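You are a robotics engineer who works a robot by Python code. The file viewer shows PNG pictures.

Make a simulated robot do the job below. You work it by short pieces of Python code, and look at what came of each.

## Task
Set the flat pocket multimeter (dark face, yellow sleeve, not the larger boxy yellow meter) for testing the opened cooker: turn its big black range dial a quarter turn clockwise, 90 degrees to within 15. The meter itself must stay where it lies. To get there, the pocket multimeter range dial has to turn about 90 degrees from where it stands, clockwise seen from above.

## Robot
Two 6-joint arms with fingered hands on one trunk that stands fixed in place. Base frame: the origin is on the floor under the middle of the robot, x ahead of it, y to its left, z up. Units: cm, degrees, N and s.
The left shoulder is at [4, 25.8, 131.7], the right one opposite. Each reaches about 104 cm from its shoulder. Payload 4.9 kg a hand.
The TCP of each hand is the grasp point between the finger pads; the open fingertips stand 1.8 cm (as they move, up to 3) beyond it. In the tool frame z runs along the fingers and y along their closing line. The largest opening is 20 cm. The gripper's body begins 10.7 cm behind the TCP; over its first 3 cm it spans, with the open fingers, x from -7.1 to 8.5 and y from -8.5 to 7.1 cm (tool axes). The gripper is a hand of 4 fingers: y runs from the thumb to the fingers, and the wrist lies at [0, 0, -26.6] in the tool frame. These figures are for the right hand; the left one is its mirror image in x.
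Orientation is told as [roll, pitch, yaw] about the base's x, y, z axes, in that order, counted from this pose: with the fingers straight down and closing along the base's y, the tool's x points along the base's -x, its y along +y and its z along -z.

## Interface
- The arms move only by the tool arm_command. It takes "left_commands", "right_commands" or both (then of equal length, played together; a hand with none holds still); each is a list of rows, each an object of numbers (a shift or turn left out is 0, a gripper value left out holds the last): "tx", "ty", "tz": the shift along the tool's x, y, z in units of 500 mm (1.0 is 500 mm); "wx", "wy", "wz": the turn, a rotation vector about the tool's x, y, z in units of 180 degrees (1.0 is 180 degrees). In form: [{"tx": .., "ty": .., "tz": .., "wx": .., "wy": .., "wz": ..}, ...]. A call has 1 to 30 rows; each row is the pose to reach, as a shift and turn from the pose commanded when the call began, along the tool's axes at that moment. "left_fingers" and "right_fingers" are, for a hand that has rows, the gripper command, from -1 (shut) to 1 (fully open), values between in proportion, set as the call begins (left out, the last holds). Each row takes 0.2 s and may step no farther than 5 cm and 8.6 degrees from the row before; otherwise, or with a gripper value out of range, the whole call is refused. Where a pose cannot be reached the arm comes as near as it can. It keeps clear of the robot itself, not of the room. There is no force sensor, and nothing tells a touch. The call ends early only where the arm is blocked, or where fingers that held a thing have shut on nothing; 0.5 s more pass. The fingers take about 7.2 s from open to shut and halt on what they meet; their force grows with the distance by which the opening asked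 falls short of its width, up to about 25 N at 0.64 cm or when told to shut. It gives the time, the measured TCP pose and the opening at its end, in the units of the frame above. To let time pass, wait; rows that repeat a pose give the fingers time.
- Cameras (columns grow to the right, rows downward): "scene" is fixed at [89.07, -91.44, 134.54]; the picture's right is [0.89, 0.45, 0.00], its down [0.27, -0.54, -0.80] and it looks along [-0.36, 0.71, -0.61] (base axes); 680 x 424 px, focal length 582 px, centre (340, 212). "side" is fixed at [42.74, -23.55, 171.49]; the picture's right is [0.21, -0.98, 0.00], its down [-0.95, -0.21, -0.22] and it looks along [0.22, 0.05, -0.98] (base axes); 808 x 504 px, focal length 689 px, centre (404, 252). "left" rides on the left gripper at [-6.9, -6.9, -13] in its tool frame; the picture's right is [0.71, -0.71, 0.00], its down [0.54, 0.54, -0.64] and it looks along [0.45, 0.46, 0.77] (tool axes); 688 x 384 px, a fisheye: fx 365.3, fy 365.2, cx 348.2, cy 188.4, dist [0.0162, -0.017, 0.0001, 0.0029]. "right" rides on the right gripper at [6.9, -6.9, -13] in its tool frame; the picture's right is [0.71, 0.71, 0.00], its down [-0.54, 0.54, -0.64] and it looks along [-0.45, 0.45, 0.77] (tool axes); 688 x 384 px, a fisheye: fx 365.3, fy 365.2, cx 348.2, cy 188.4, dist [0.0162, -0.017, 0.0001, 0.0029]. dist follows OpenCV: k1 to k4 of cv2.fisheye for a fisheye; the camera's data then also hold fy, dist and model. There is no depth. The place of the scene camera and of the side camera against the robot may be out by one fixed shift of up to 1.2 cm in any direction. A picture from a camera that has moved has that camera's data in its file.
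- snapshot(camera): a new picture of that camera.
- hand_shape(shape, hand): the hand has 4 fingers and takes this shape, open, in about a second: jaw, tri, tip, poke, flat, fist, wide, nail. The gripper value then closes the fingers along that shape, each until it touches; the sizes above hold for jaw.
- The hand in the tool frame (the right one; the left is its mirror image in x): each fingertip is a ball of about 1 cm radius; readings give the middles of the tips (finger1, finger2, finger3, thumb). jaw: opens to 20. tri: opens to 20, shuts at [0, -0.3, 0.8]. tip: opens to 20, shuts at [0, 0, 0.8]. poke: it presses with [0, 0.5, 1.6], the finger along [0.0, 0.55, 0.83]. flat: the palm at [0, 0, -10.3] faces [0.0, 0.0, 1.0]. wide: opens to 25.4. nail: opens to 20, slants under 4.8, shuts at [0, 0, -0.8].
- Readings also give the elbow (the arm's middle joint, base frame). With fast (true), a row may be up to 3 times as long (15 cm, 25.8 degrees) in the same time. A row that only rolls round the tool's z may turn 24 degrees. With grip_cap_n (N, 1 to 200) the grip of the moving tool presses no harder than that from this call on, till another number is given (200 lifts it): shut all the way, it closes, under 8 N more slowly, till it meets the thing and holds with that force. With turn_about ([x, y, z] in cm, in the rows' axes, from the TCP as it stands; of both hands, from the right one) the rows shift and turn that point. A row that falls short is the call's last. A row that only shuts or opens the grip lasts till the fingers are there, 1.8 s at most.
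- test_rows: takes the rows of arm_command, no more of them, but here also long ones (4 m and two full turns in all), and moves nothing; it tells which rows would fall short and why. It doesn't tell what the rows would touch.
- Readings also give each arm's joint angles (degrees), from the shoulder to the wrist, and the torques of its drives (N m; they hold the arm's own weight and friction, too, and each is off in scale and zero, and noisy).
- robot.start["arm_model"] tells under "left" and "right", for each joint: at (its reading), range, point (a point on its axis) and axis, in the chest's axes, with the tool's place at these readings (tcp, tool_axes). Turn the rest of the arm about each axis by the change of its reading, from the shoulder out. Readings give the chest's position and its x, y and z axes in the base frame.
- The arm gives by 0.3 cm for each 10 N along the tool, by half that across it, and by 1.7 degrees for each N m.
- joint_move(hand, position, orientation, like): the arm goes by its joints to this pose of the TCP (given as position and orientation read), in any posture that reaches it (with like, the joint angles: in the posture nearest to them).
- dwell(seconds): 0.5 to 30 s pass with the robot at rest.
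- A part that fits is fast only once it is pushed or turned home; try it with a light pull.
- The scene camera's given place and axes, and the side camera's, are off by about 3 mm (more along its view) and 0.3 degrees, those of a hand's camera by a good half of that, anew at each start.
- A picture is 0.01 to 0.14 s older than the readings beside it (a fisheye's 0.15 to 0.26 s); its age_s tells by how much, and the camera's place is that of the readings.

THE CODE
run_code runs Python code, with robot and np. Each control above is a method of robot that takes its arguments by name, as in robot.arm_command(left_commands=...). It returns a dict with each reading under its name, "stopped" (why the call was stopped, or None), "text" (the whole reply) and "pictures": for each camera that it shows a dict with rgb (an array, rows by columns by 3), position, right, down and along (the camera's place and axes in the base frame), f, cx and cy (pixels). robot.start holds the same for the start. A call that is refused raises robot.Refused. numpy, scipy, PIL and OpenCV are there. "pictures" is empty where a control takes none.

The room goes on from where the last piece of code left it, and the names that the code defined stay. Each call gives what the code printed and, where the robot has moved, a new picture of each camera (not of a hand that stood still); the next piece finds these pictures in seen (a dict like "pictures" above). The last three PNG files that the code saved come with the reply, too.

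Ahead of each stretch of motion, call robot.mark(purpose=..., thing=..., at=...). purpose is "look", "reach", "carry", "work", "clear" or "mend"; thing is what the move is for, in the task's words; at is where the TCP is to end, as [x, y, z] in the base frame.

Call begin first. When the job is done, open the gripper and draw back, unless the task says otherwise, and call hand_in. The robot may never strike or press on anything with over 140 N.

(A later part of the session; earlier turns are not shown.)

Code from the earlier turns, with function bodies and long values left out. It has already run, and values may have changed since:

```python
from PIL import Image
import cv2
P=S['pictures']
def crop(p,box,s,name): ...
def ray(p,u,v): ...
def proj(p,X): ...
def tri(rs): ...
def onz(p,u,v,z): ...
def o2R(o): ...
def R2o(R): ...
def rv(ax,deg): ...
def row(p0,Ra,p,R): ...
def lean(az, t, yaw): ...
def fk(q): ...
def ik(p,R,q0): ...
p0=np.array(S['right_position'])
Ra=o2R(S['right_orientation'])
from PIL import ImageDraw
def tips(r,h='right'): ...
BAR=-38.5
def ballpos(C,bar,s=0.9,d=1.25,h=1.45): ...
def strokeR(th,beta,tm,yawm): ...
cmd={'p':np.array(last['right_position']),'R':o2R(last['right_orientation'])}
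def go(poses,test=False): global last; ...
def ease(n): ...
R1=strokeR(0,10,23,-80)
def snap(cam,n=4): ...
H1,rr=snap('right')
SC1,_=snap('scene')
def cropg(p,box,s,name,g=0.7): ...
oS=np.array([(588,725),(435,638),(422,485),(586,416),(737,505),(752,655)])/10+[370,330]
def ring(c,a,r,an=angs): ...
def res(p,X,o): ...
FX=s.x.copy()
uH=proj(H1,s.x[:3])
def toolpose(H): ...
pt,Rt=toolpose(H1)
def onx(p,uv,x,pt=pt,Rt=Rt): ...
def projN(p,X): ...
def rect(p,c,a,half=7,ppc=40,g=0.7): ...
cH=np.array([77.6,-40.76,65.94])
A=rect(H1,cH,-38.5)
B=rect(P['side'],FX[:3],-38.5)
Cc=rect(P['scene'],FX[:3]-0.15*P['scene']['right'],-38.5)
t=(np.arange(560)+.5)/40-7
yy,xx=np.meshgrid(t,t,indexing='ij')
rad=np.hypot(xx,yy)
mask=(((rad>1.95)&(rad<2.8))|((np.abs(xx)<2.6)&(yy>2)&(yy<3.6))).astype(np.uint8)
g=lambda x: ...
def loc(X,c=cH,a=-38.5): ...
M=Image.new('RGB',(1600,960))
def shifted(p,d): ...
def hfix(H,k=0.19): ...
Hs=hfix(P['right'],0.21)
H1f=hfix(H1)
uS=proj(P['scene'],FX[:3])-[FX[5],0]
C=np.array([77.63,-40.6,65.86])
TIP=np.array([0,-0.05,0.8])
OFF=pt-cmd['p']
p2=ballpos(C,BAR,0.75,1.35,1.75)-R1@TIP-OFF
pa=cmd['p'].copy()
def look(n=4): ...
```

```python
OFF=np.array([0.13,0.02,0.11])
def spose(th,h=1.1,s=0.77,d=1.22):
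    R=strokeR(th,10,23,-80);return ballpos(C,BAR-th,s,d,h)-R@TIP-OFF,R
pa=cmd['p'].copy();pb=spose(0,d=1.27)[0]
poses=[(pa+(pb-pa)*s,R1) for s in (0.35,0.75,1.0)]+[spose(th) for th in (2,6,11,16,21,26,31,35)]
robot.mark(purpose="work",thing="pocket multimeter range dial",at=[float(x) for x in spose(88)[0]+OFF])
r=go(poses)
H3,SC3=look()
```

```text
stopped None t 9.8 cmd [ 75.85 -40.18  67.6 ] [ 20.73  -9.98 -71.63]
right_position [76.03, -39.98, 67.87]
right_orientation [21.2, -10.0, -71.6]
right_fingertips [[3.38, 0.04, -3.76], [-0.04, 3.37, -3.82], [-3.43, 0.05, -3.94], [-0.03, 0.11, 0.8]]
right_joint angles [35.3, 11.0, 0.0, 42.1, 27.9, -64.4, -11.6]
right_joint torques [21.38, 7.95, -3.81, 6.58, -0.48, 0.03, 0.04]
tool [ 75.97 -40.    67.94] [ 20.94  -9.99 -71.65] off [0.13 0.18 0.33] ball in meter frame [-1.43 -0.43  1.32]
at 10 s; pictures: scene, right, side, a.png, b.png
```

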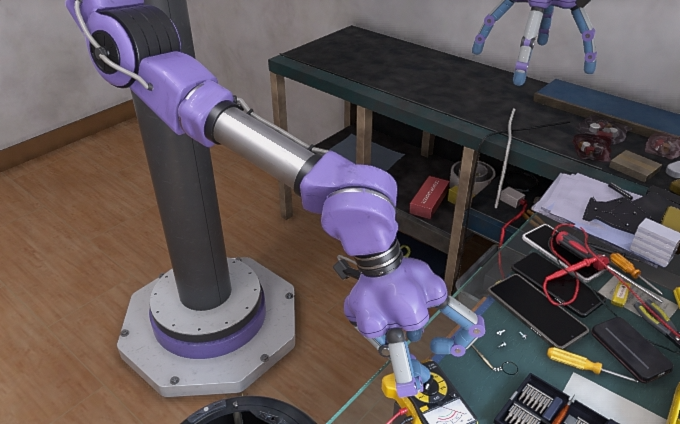

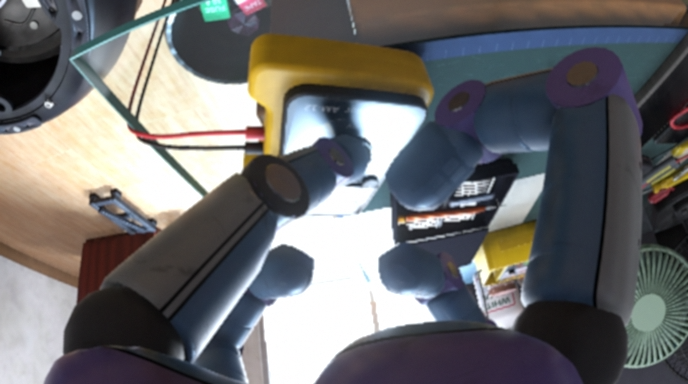

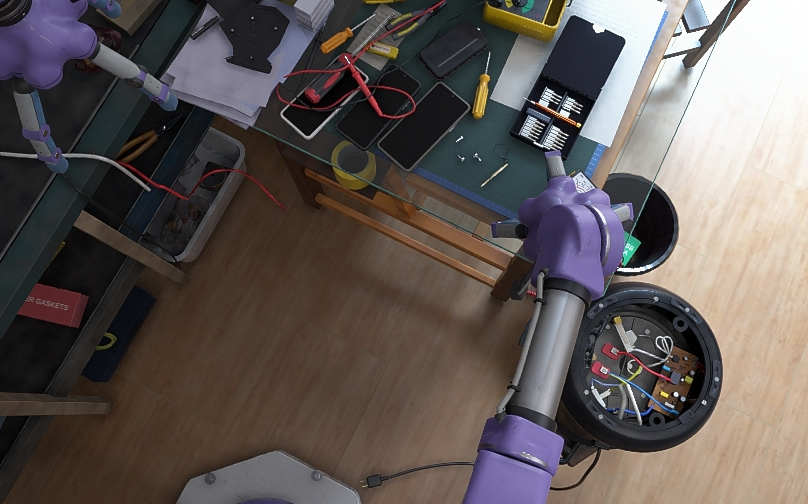

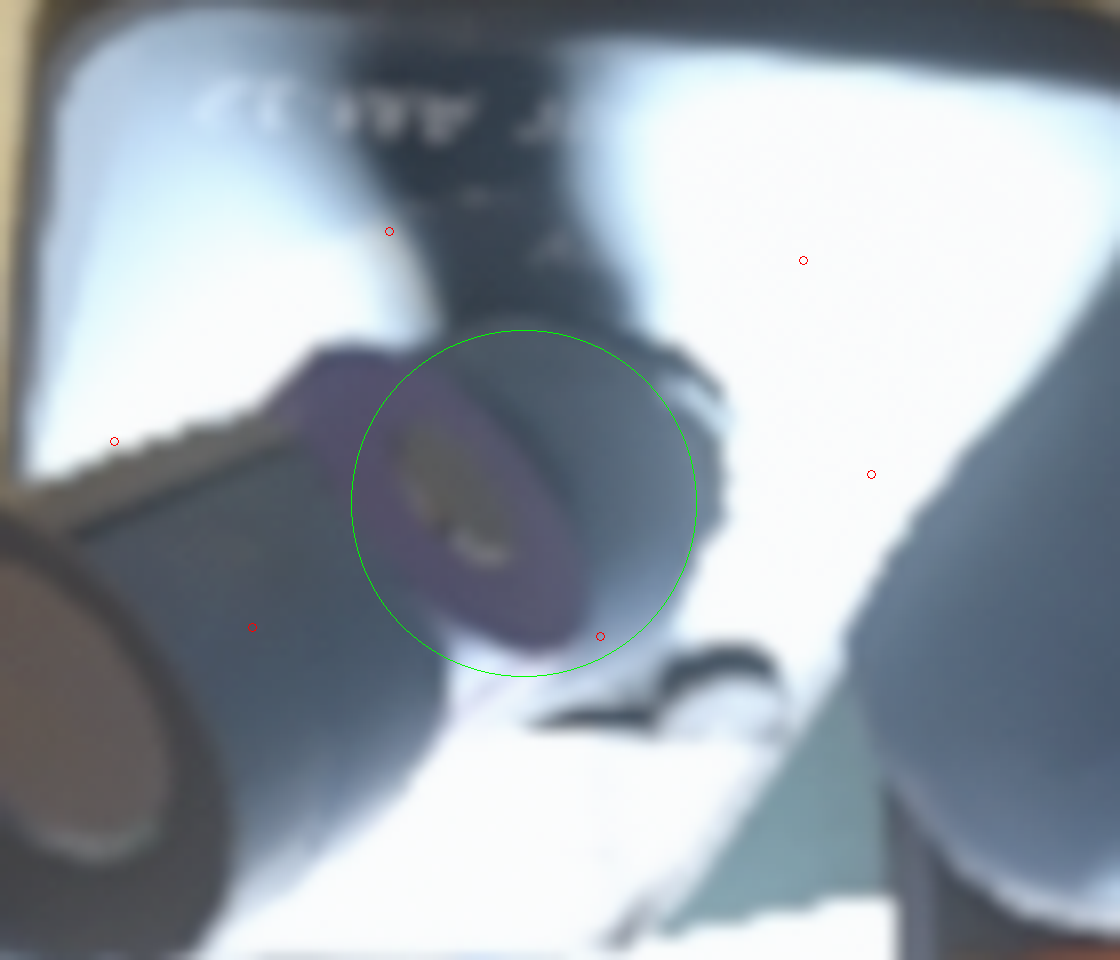

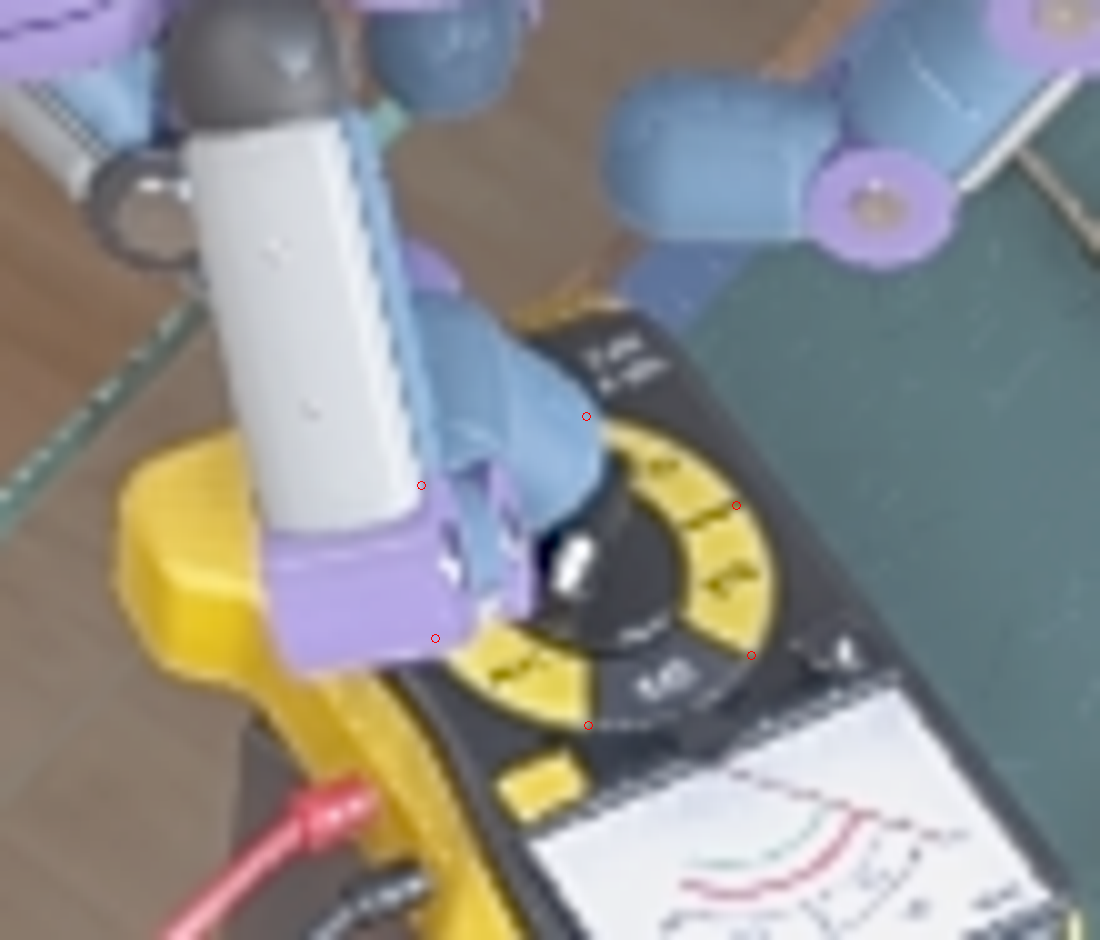

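```python
def white(p,cz,uc,rmax=1.45):
    c=onz(p,*uc,cz)+[0,0,1.13]
    I=rect(p,c,BAR,half=2,ppc=60,g=1.0).astype(float)
    t=(np.arange(240)+.5)/60-2;yy,xx=np.meshgrid(t,t,indexing='ij')
    w=np.clip(I.min(2)-150,0,None)*(np.hypot(xx,yy)<rmax)*((I.max(2)-I.min(2))<35)
    n,lab=cv2.connectedComponents((w>0).astype(np.uint8))
    k=max(range(1,n),key=lambda i:w[lab==i].sum());w=w*(lab==k)
    x=(w*xx).sum()/w.sum();y=-(w*yy).sum()/w.sum()
    return round(float(np.degrees(np.arctan2(x,y))),1),round(float(np.hypot(x,y)),2),I.astype(np.uint8)
uD=proj(P['side'],FX[:3])
a=white(SC1,FX[2],uS);b=white(SC3,FX[2],uS);c=white(P['side'],FX[2],uD)
print(a[:2],b[:2],c[:2]);Image.fromarray(np.hstack([a[2],b[2],c[2]])).save('a.png')
```

```text
(-1.2, 0.87) (51.1, 0.82) (-2.1, 0.89)
at 10 s; pictures: a.png
```

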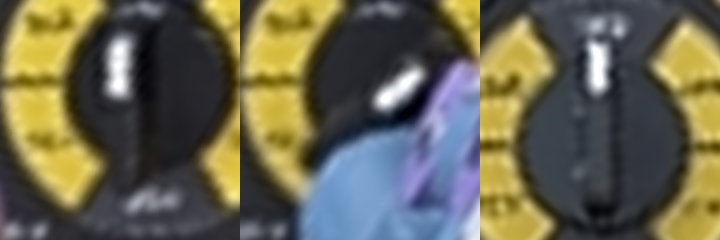

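```python
robot.mark(purpose="work",thing="pocket multimeter range dial",at=[float(x) for x in spose(72)[0]+OFF])
r=go([spose(th) for th in (38,43,48,53,58,63,68,72)])
H4,SC4=look()
b=white(SC4,FX[2],uS);print(b[:2]);Image.fromarray(np.hstack([a[2],b[2]])).save('c.png')
```

```text
stopped None t 11.8 cmd [ 76.4  -39.34  67.61] [  22.06   -3.81 -108.27]
right_position [76.5, -39.32, 68.09]
right_orientation [22.1, -3.9, -108.4]
right_fingertips [[3.38, 0.04, -3.76], [-0.04, 3.37, -3.82], [-3.43, 0.05, -3.94], [0.01, 0.03, 0.82]]
right_joint angles [39.0, 7.2, 0.0, 37.2, 13.7, -65.4, 33.5]
right_joint torques [23.11, 5.23, -4.74, 6.38, -0.39, -0.04, 0.03]
tool [ 76.64 -39.46  68.01] [  22.17   -3.84 -108.29] off [ 0.23 -0.12  0.41] ball in meter frame [-1.23  0.31  1.4 ]
(83.2, 0.83)
at 12 s; pictures: scene, right, side, a.png, b.png, c.png
```

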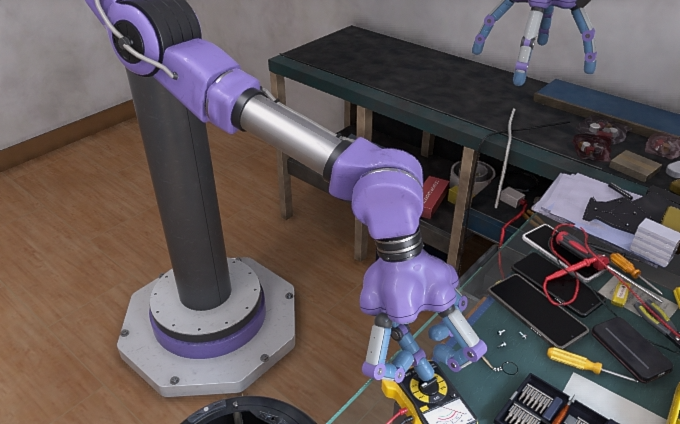

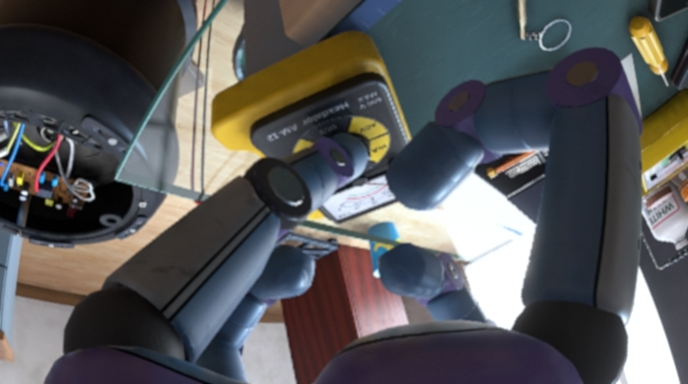

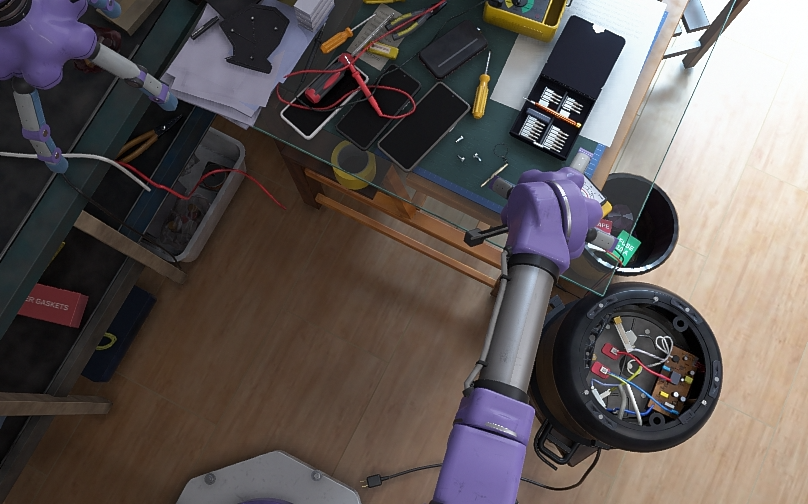

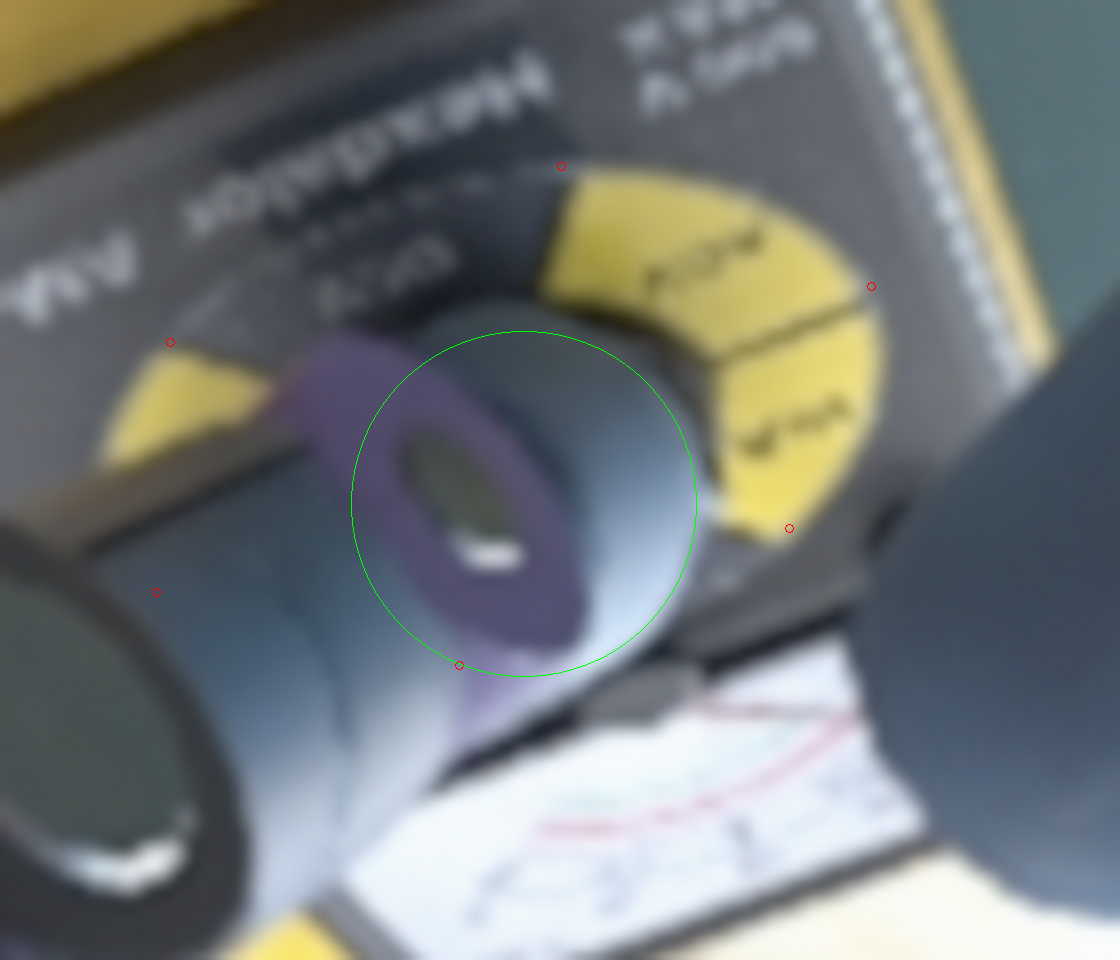

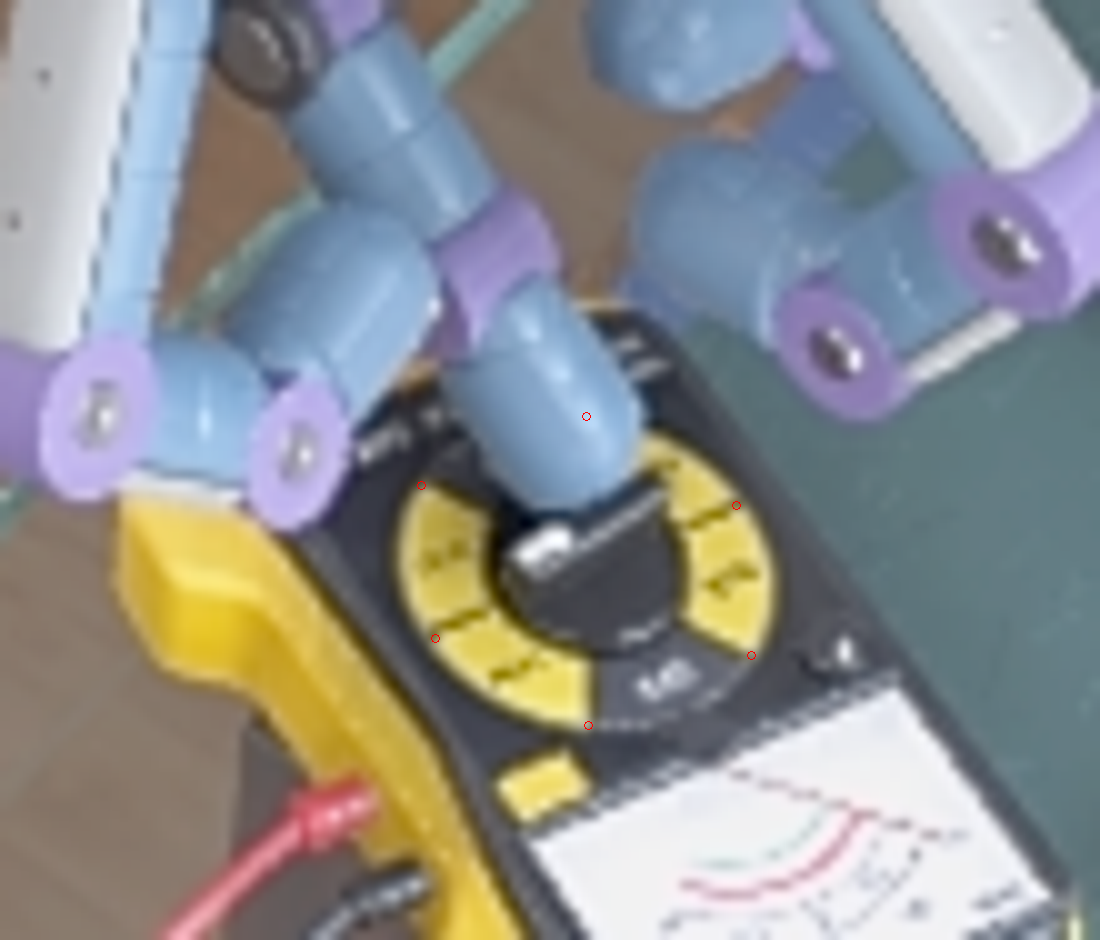

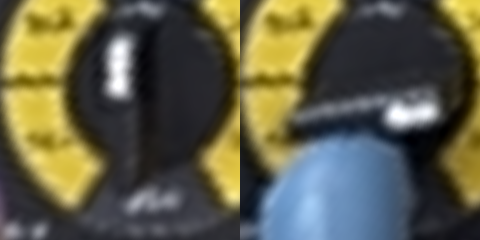

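```python
robot.mark(purpose="work",thing="pocket multimeter range dial",at=[float(x) for x in spose(81,h=1.2)[0]+OFF])
r=go([spose(th,h=h) for th,h in ((75,1.13),(78.5,1.17),(81,1.2))])
H5,SC5=look()
b=white(SC5,FX[2],uS);print(b[:2]);Image.fromarray(np.hstack([a[2],b[2]])).resize((960,480),Image.BICUBIC).save('c.png')
```

```text
stopped None t 12.8 cmd [ 76.61 -39.21  67.71] [  21.77   -2.27 -117.11]
right_position [76.87, -39.21, 67.92]
right_orientation [21.7, -2.2, -117.1]
right_fingertips [[3.38, 0.04, -3.76], [-0.04, 3.37, -3.82], [-3.43, 0.05, -3.94], [-0.06, -0.09, 0.75]]
right_joint angles [41.6, 6.4, 0.0, 33.1, 11.0, -65.4, 44.0]
right_joint torques [24.68, 5.69, -3.93, 6.7, -0.51, 0.11, 0.1]
tool [ 76.79 -39.19  68.05] [  21.77   -2.01 -117.2 ] off [0.18 0.02 0.34] ball in meter frame [-1.28  0.61  1.43]
(94.6, 0.89)
at 13 s; pictures: scene, right, side, a.png, b.png, c.png
```

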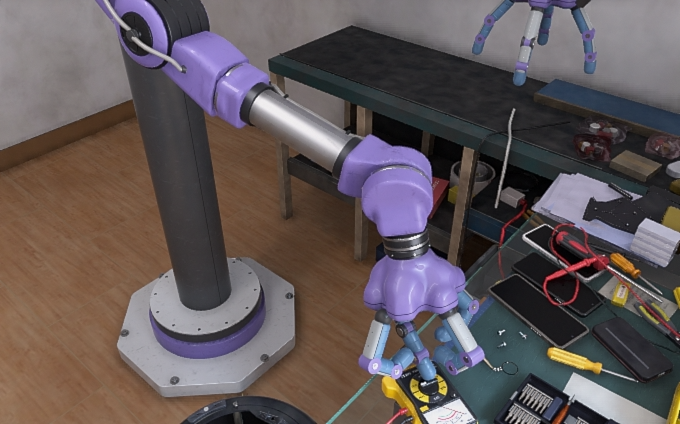

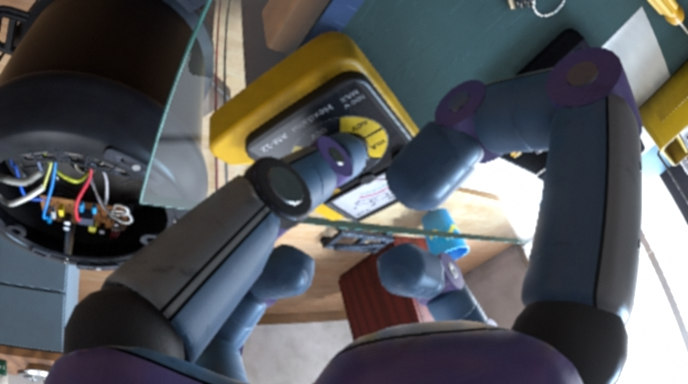

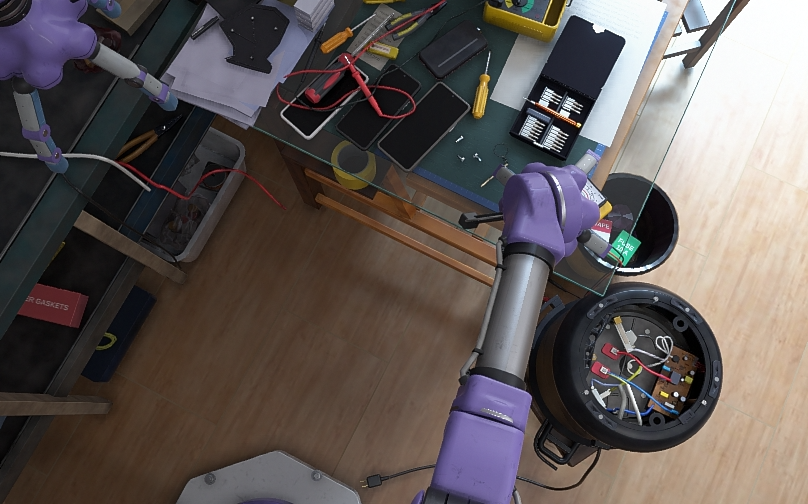

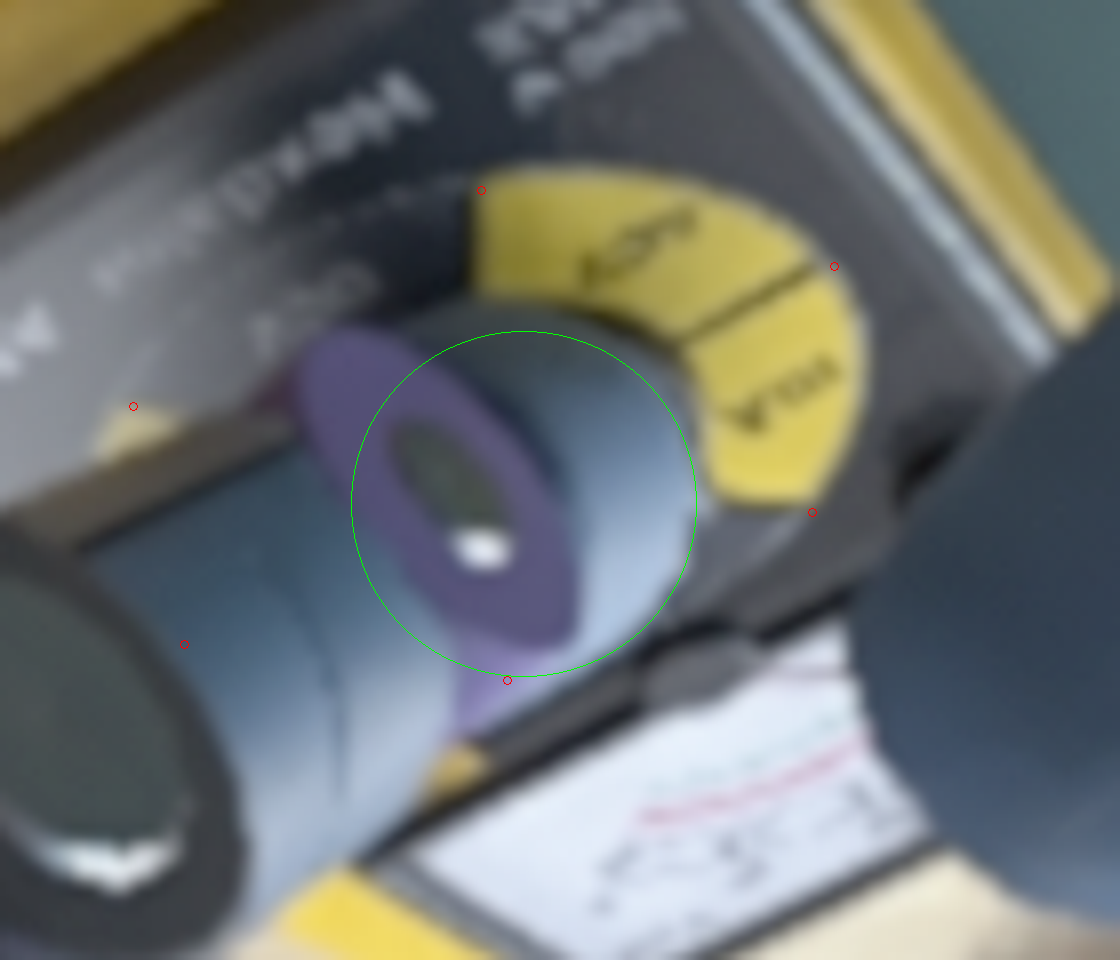

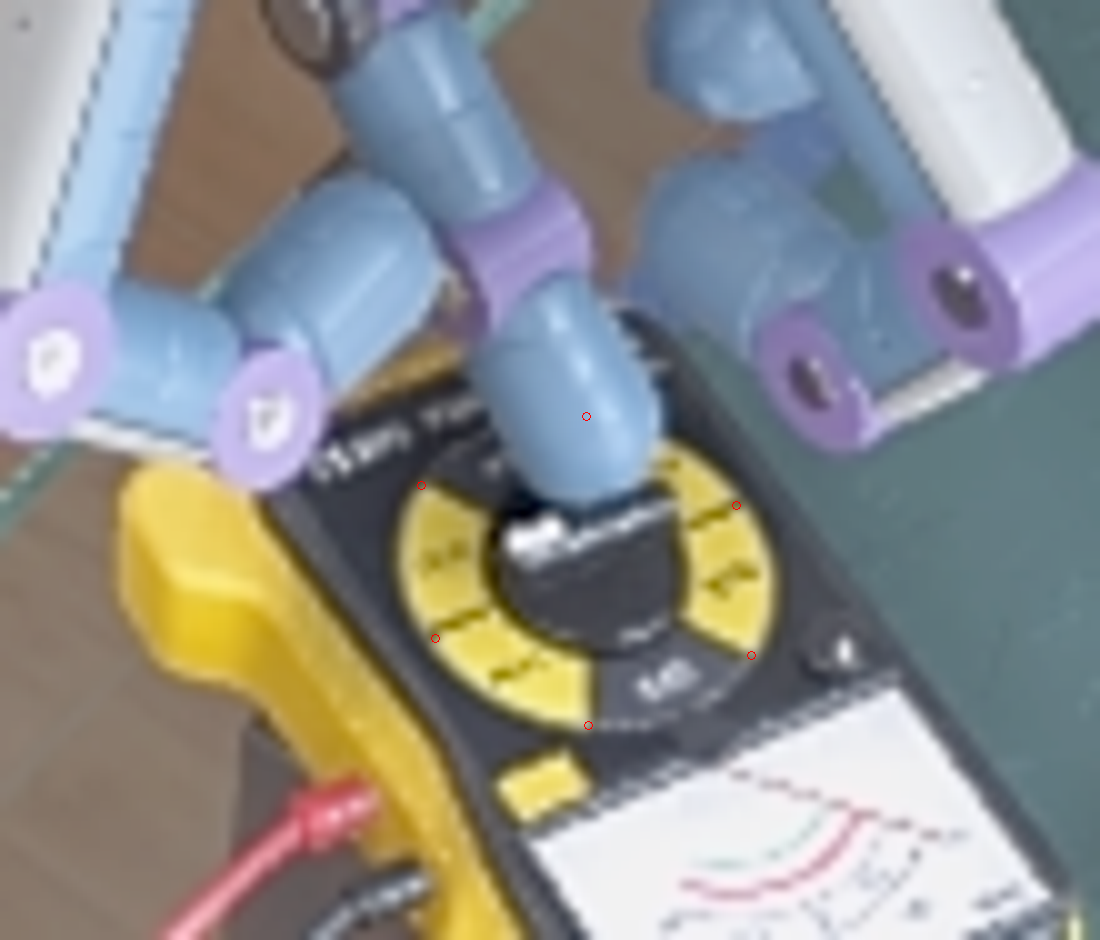

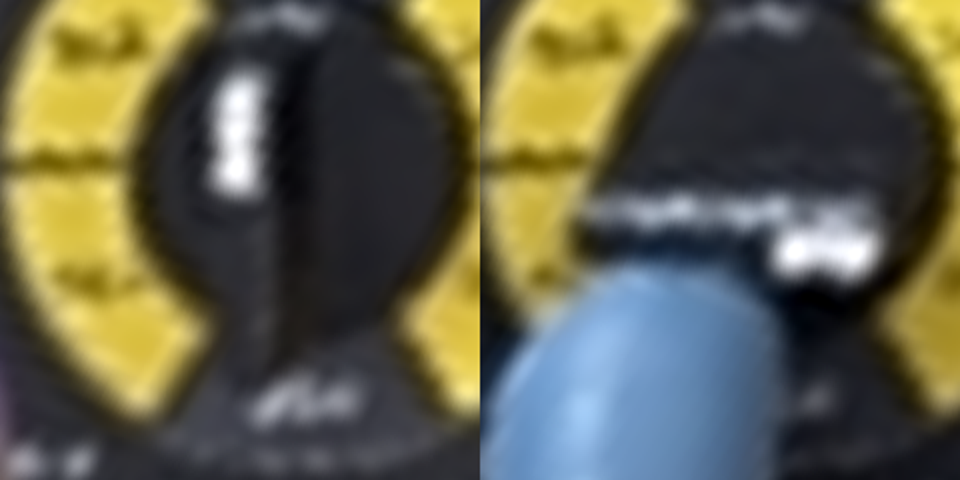

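```python
pa=cmd['p'].copy();Rc=cmd['R'];pe=pa+[-11,0,17];p_1=pa+[0,0,1.0];pm=pa+[-0.5,0,10]
poses=[(pa+[0,0,0.35],Rc),(p_1,Rc)]+[((1-s)**2*p_1+2*s*(1-s)*pm+s*s*pe,Rc) for s in (0.07,0.18,0.33,0.5,0.67,0.82,0.94,1.0)]
robot.mark(purpose="clear",thing="pocket multimeter range dial",at=[float(x) for x in pe])
r=go(poses)
H6,_=snap('right');SC6,_=snap('scene');SD6,_=snap('side')
b=white(SC6,FX[2],uS);print(b[:2])
try: print(white(SD6,FX[2],uD)[:2])
except Exception as e: print(e)
cs=onz(SC1,*uS,FX[2])
Image.fromarray(np.vstack([np.hstack([rect(hfix(H1),C,BAR),rect(P['side'],FX[:3],BAR),rect(P['scene'],cs,BAR)]),np.hstack([rect(hfix(H6),C,BAR),rect(SD6,FX[:3],BAR),rect(SC6,cs,BAR)])])).save('a.png')
```

```text
stopped None t 15.3 cmd [ 65.61 -39.21  84.71] [  21.77   -2.27 -117.11]
right_position [65.59, -39.21, 84.88]
right_orientation [22.0, -2.1, -117.1]
right_fingertips [[3.38, 0.04, -3.76], [-0.04, 3.37, -3.82], [-3.43, 0.05, -3.94], [-0.03, 0.02, 0.79]]
right_joint angles [18.9, 11.9, 0.0, 92.1, 37.2, -112.6, 61.7]
right_joint torques [20.36, 8.11, -4.67, 7.97, -0.66, -0.02, 0.14]
(94.0, 0.87)
max() iterable argument is empty
at 15 s; pictures: scene, right, side, a.png
```

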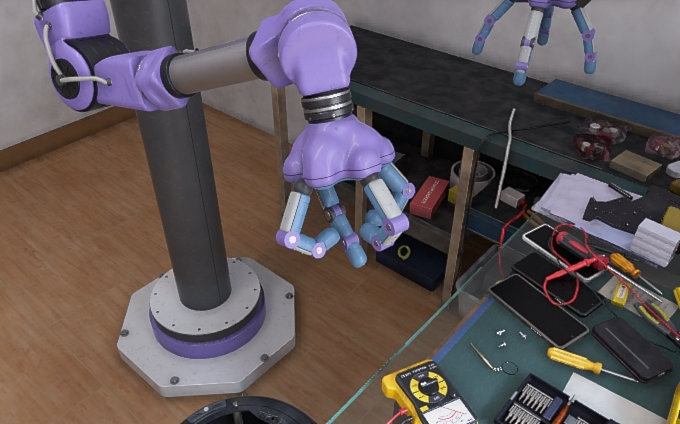

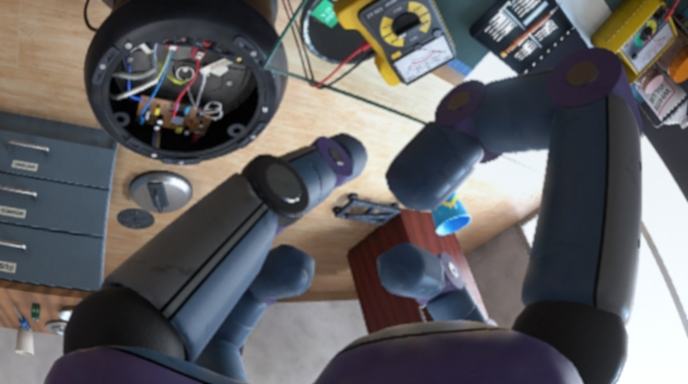

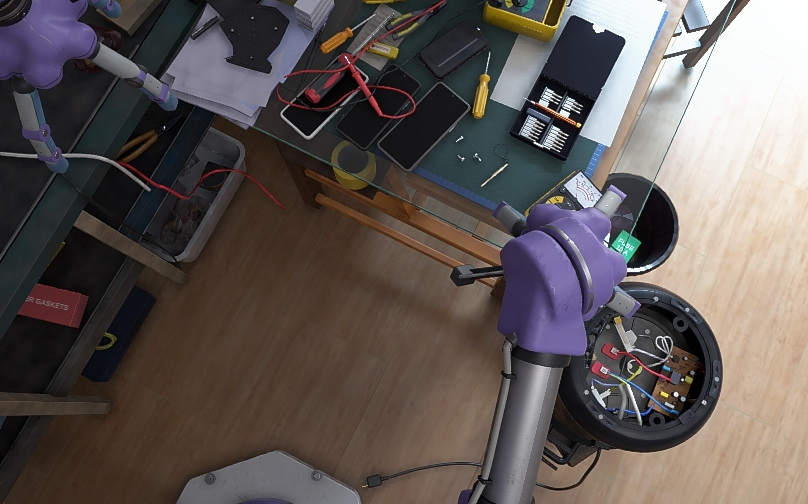

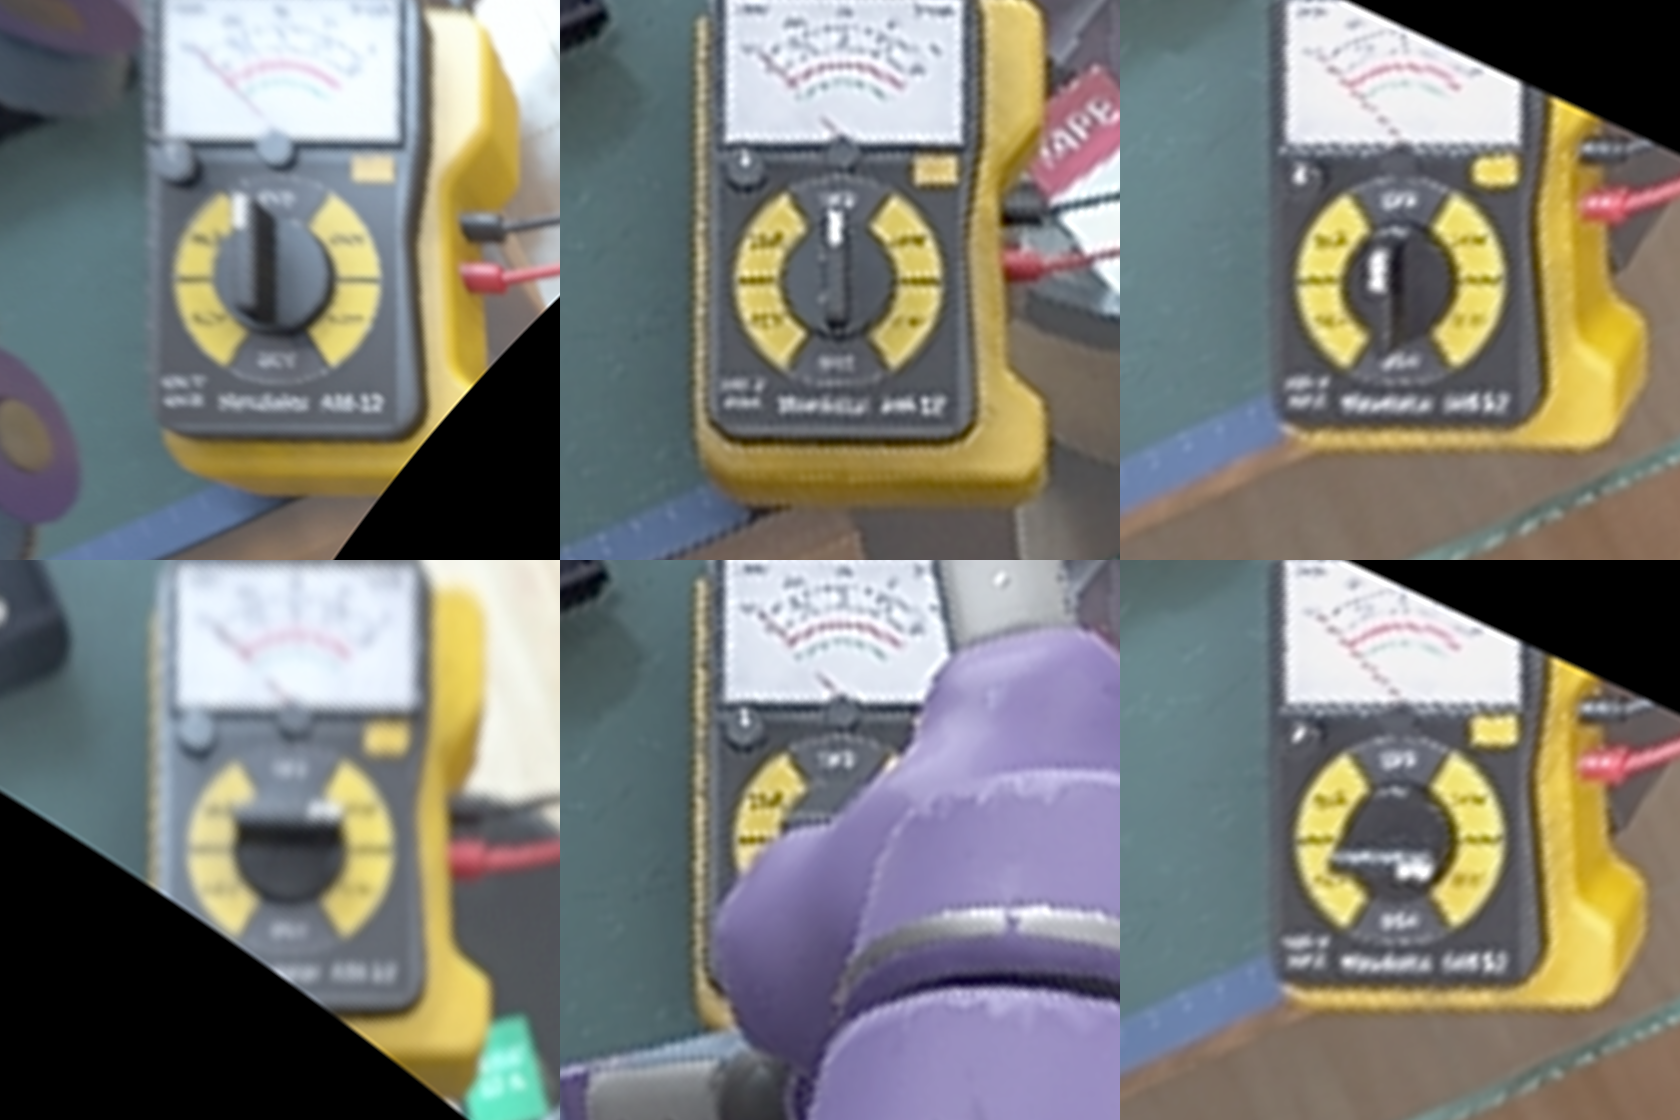

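```python
r=robot.hand_shape(shape='jaw',hand='right')
print(r['stopped'],r['right_gripper_width'],r['right_position'])
SC7,_=snap('scene');print(white(SC7,FX[2],uS)[:2])
```

```text
None 18.86 [65.63, -39.22, 84.87]
(94.1, 0.87)
at 16 s; pictures: scene, right, side
```

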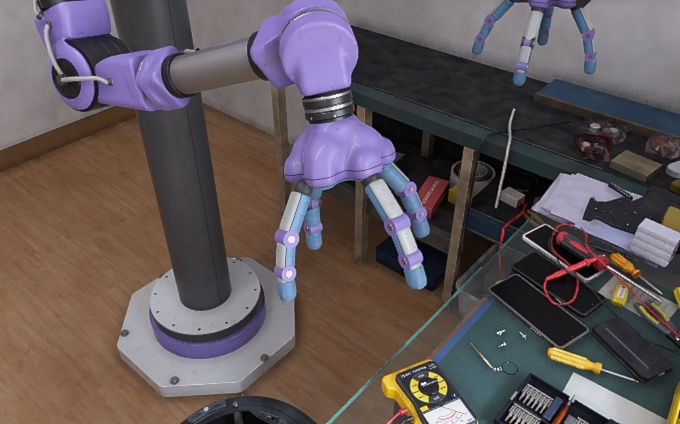

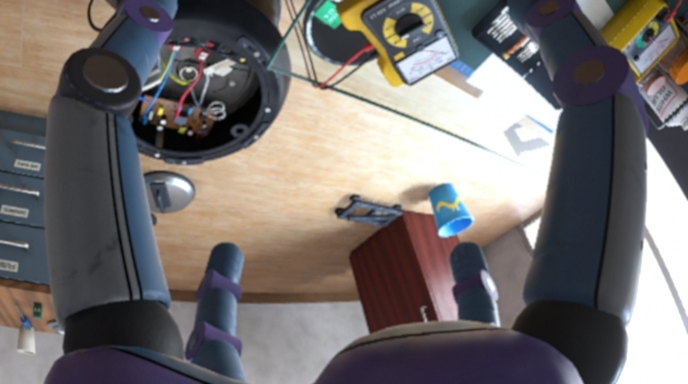

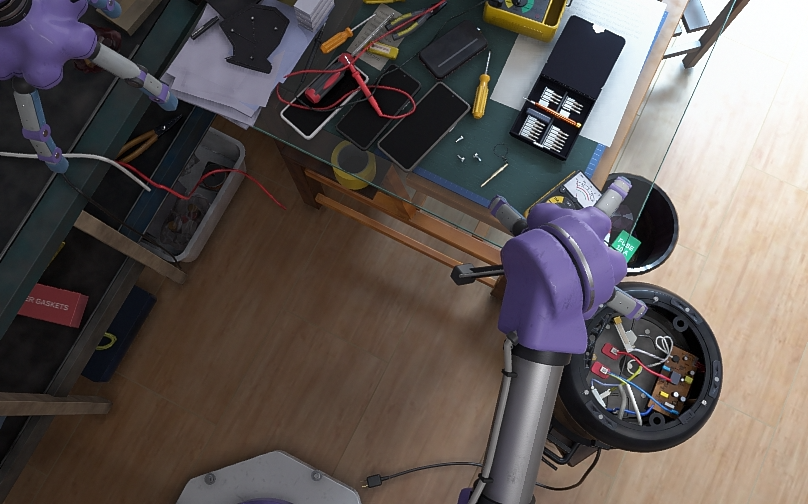

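Request:
hand_in()

```text
Handed in.
```

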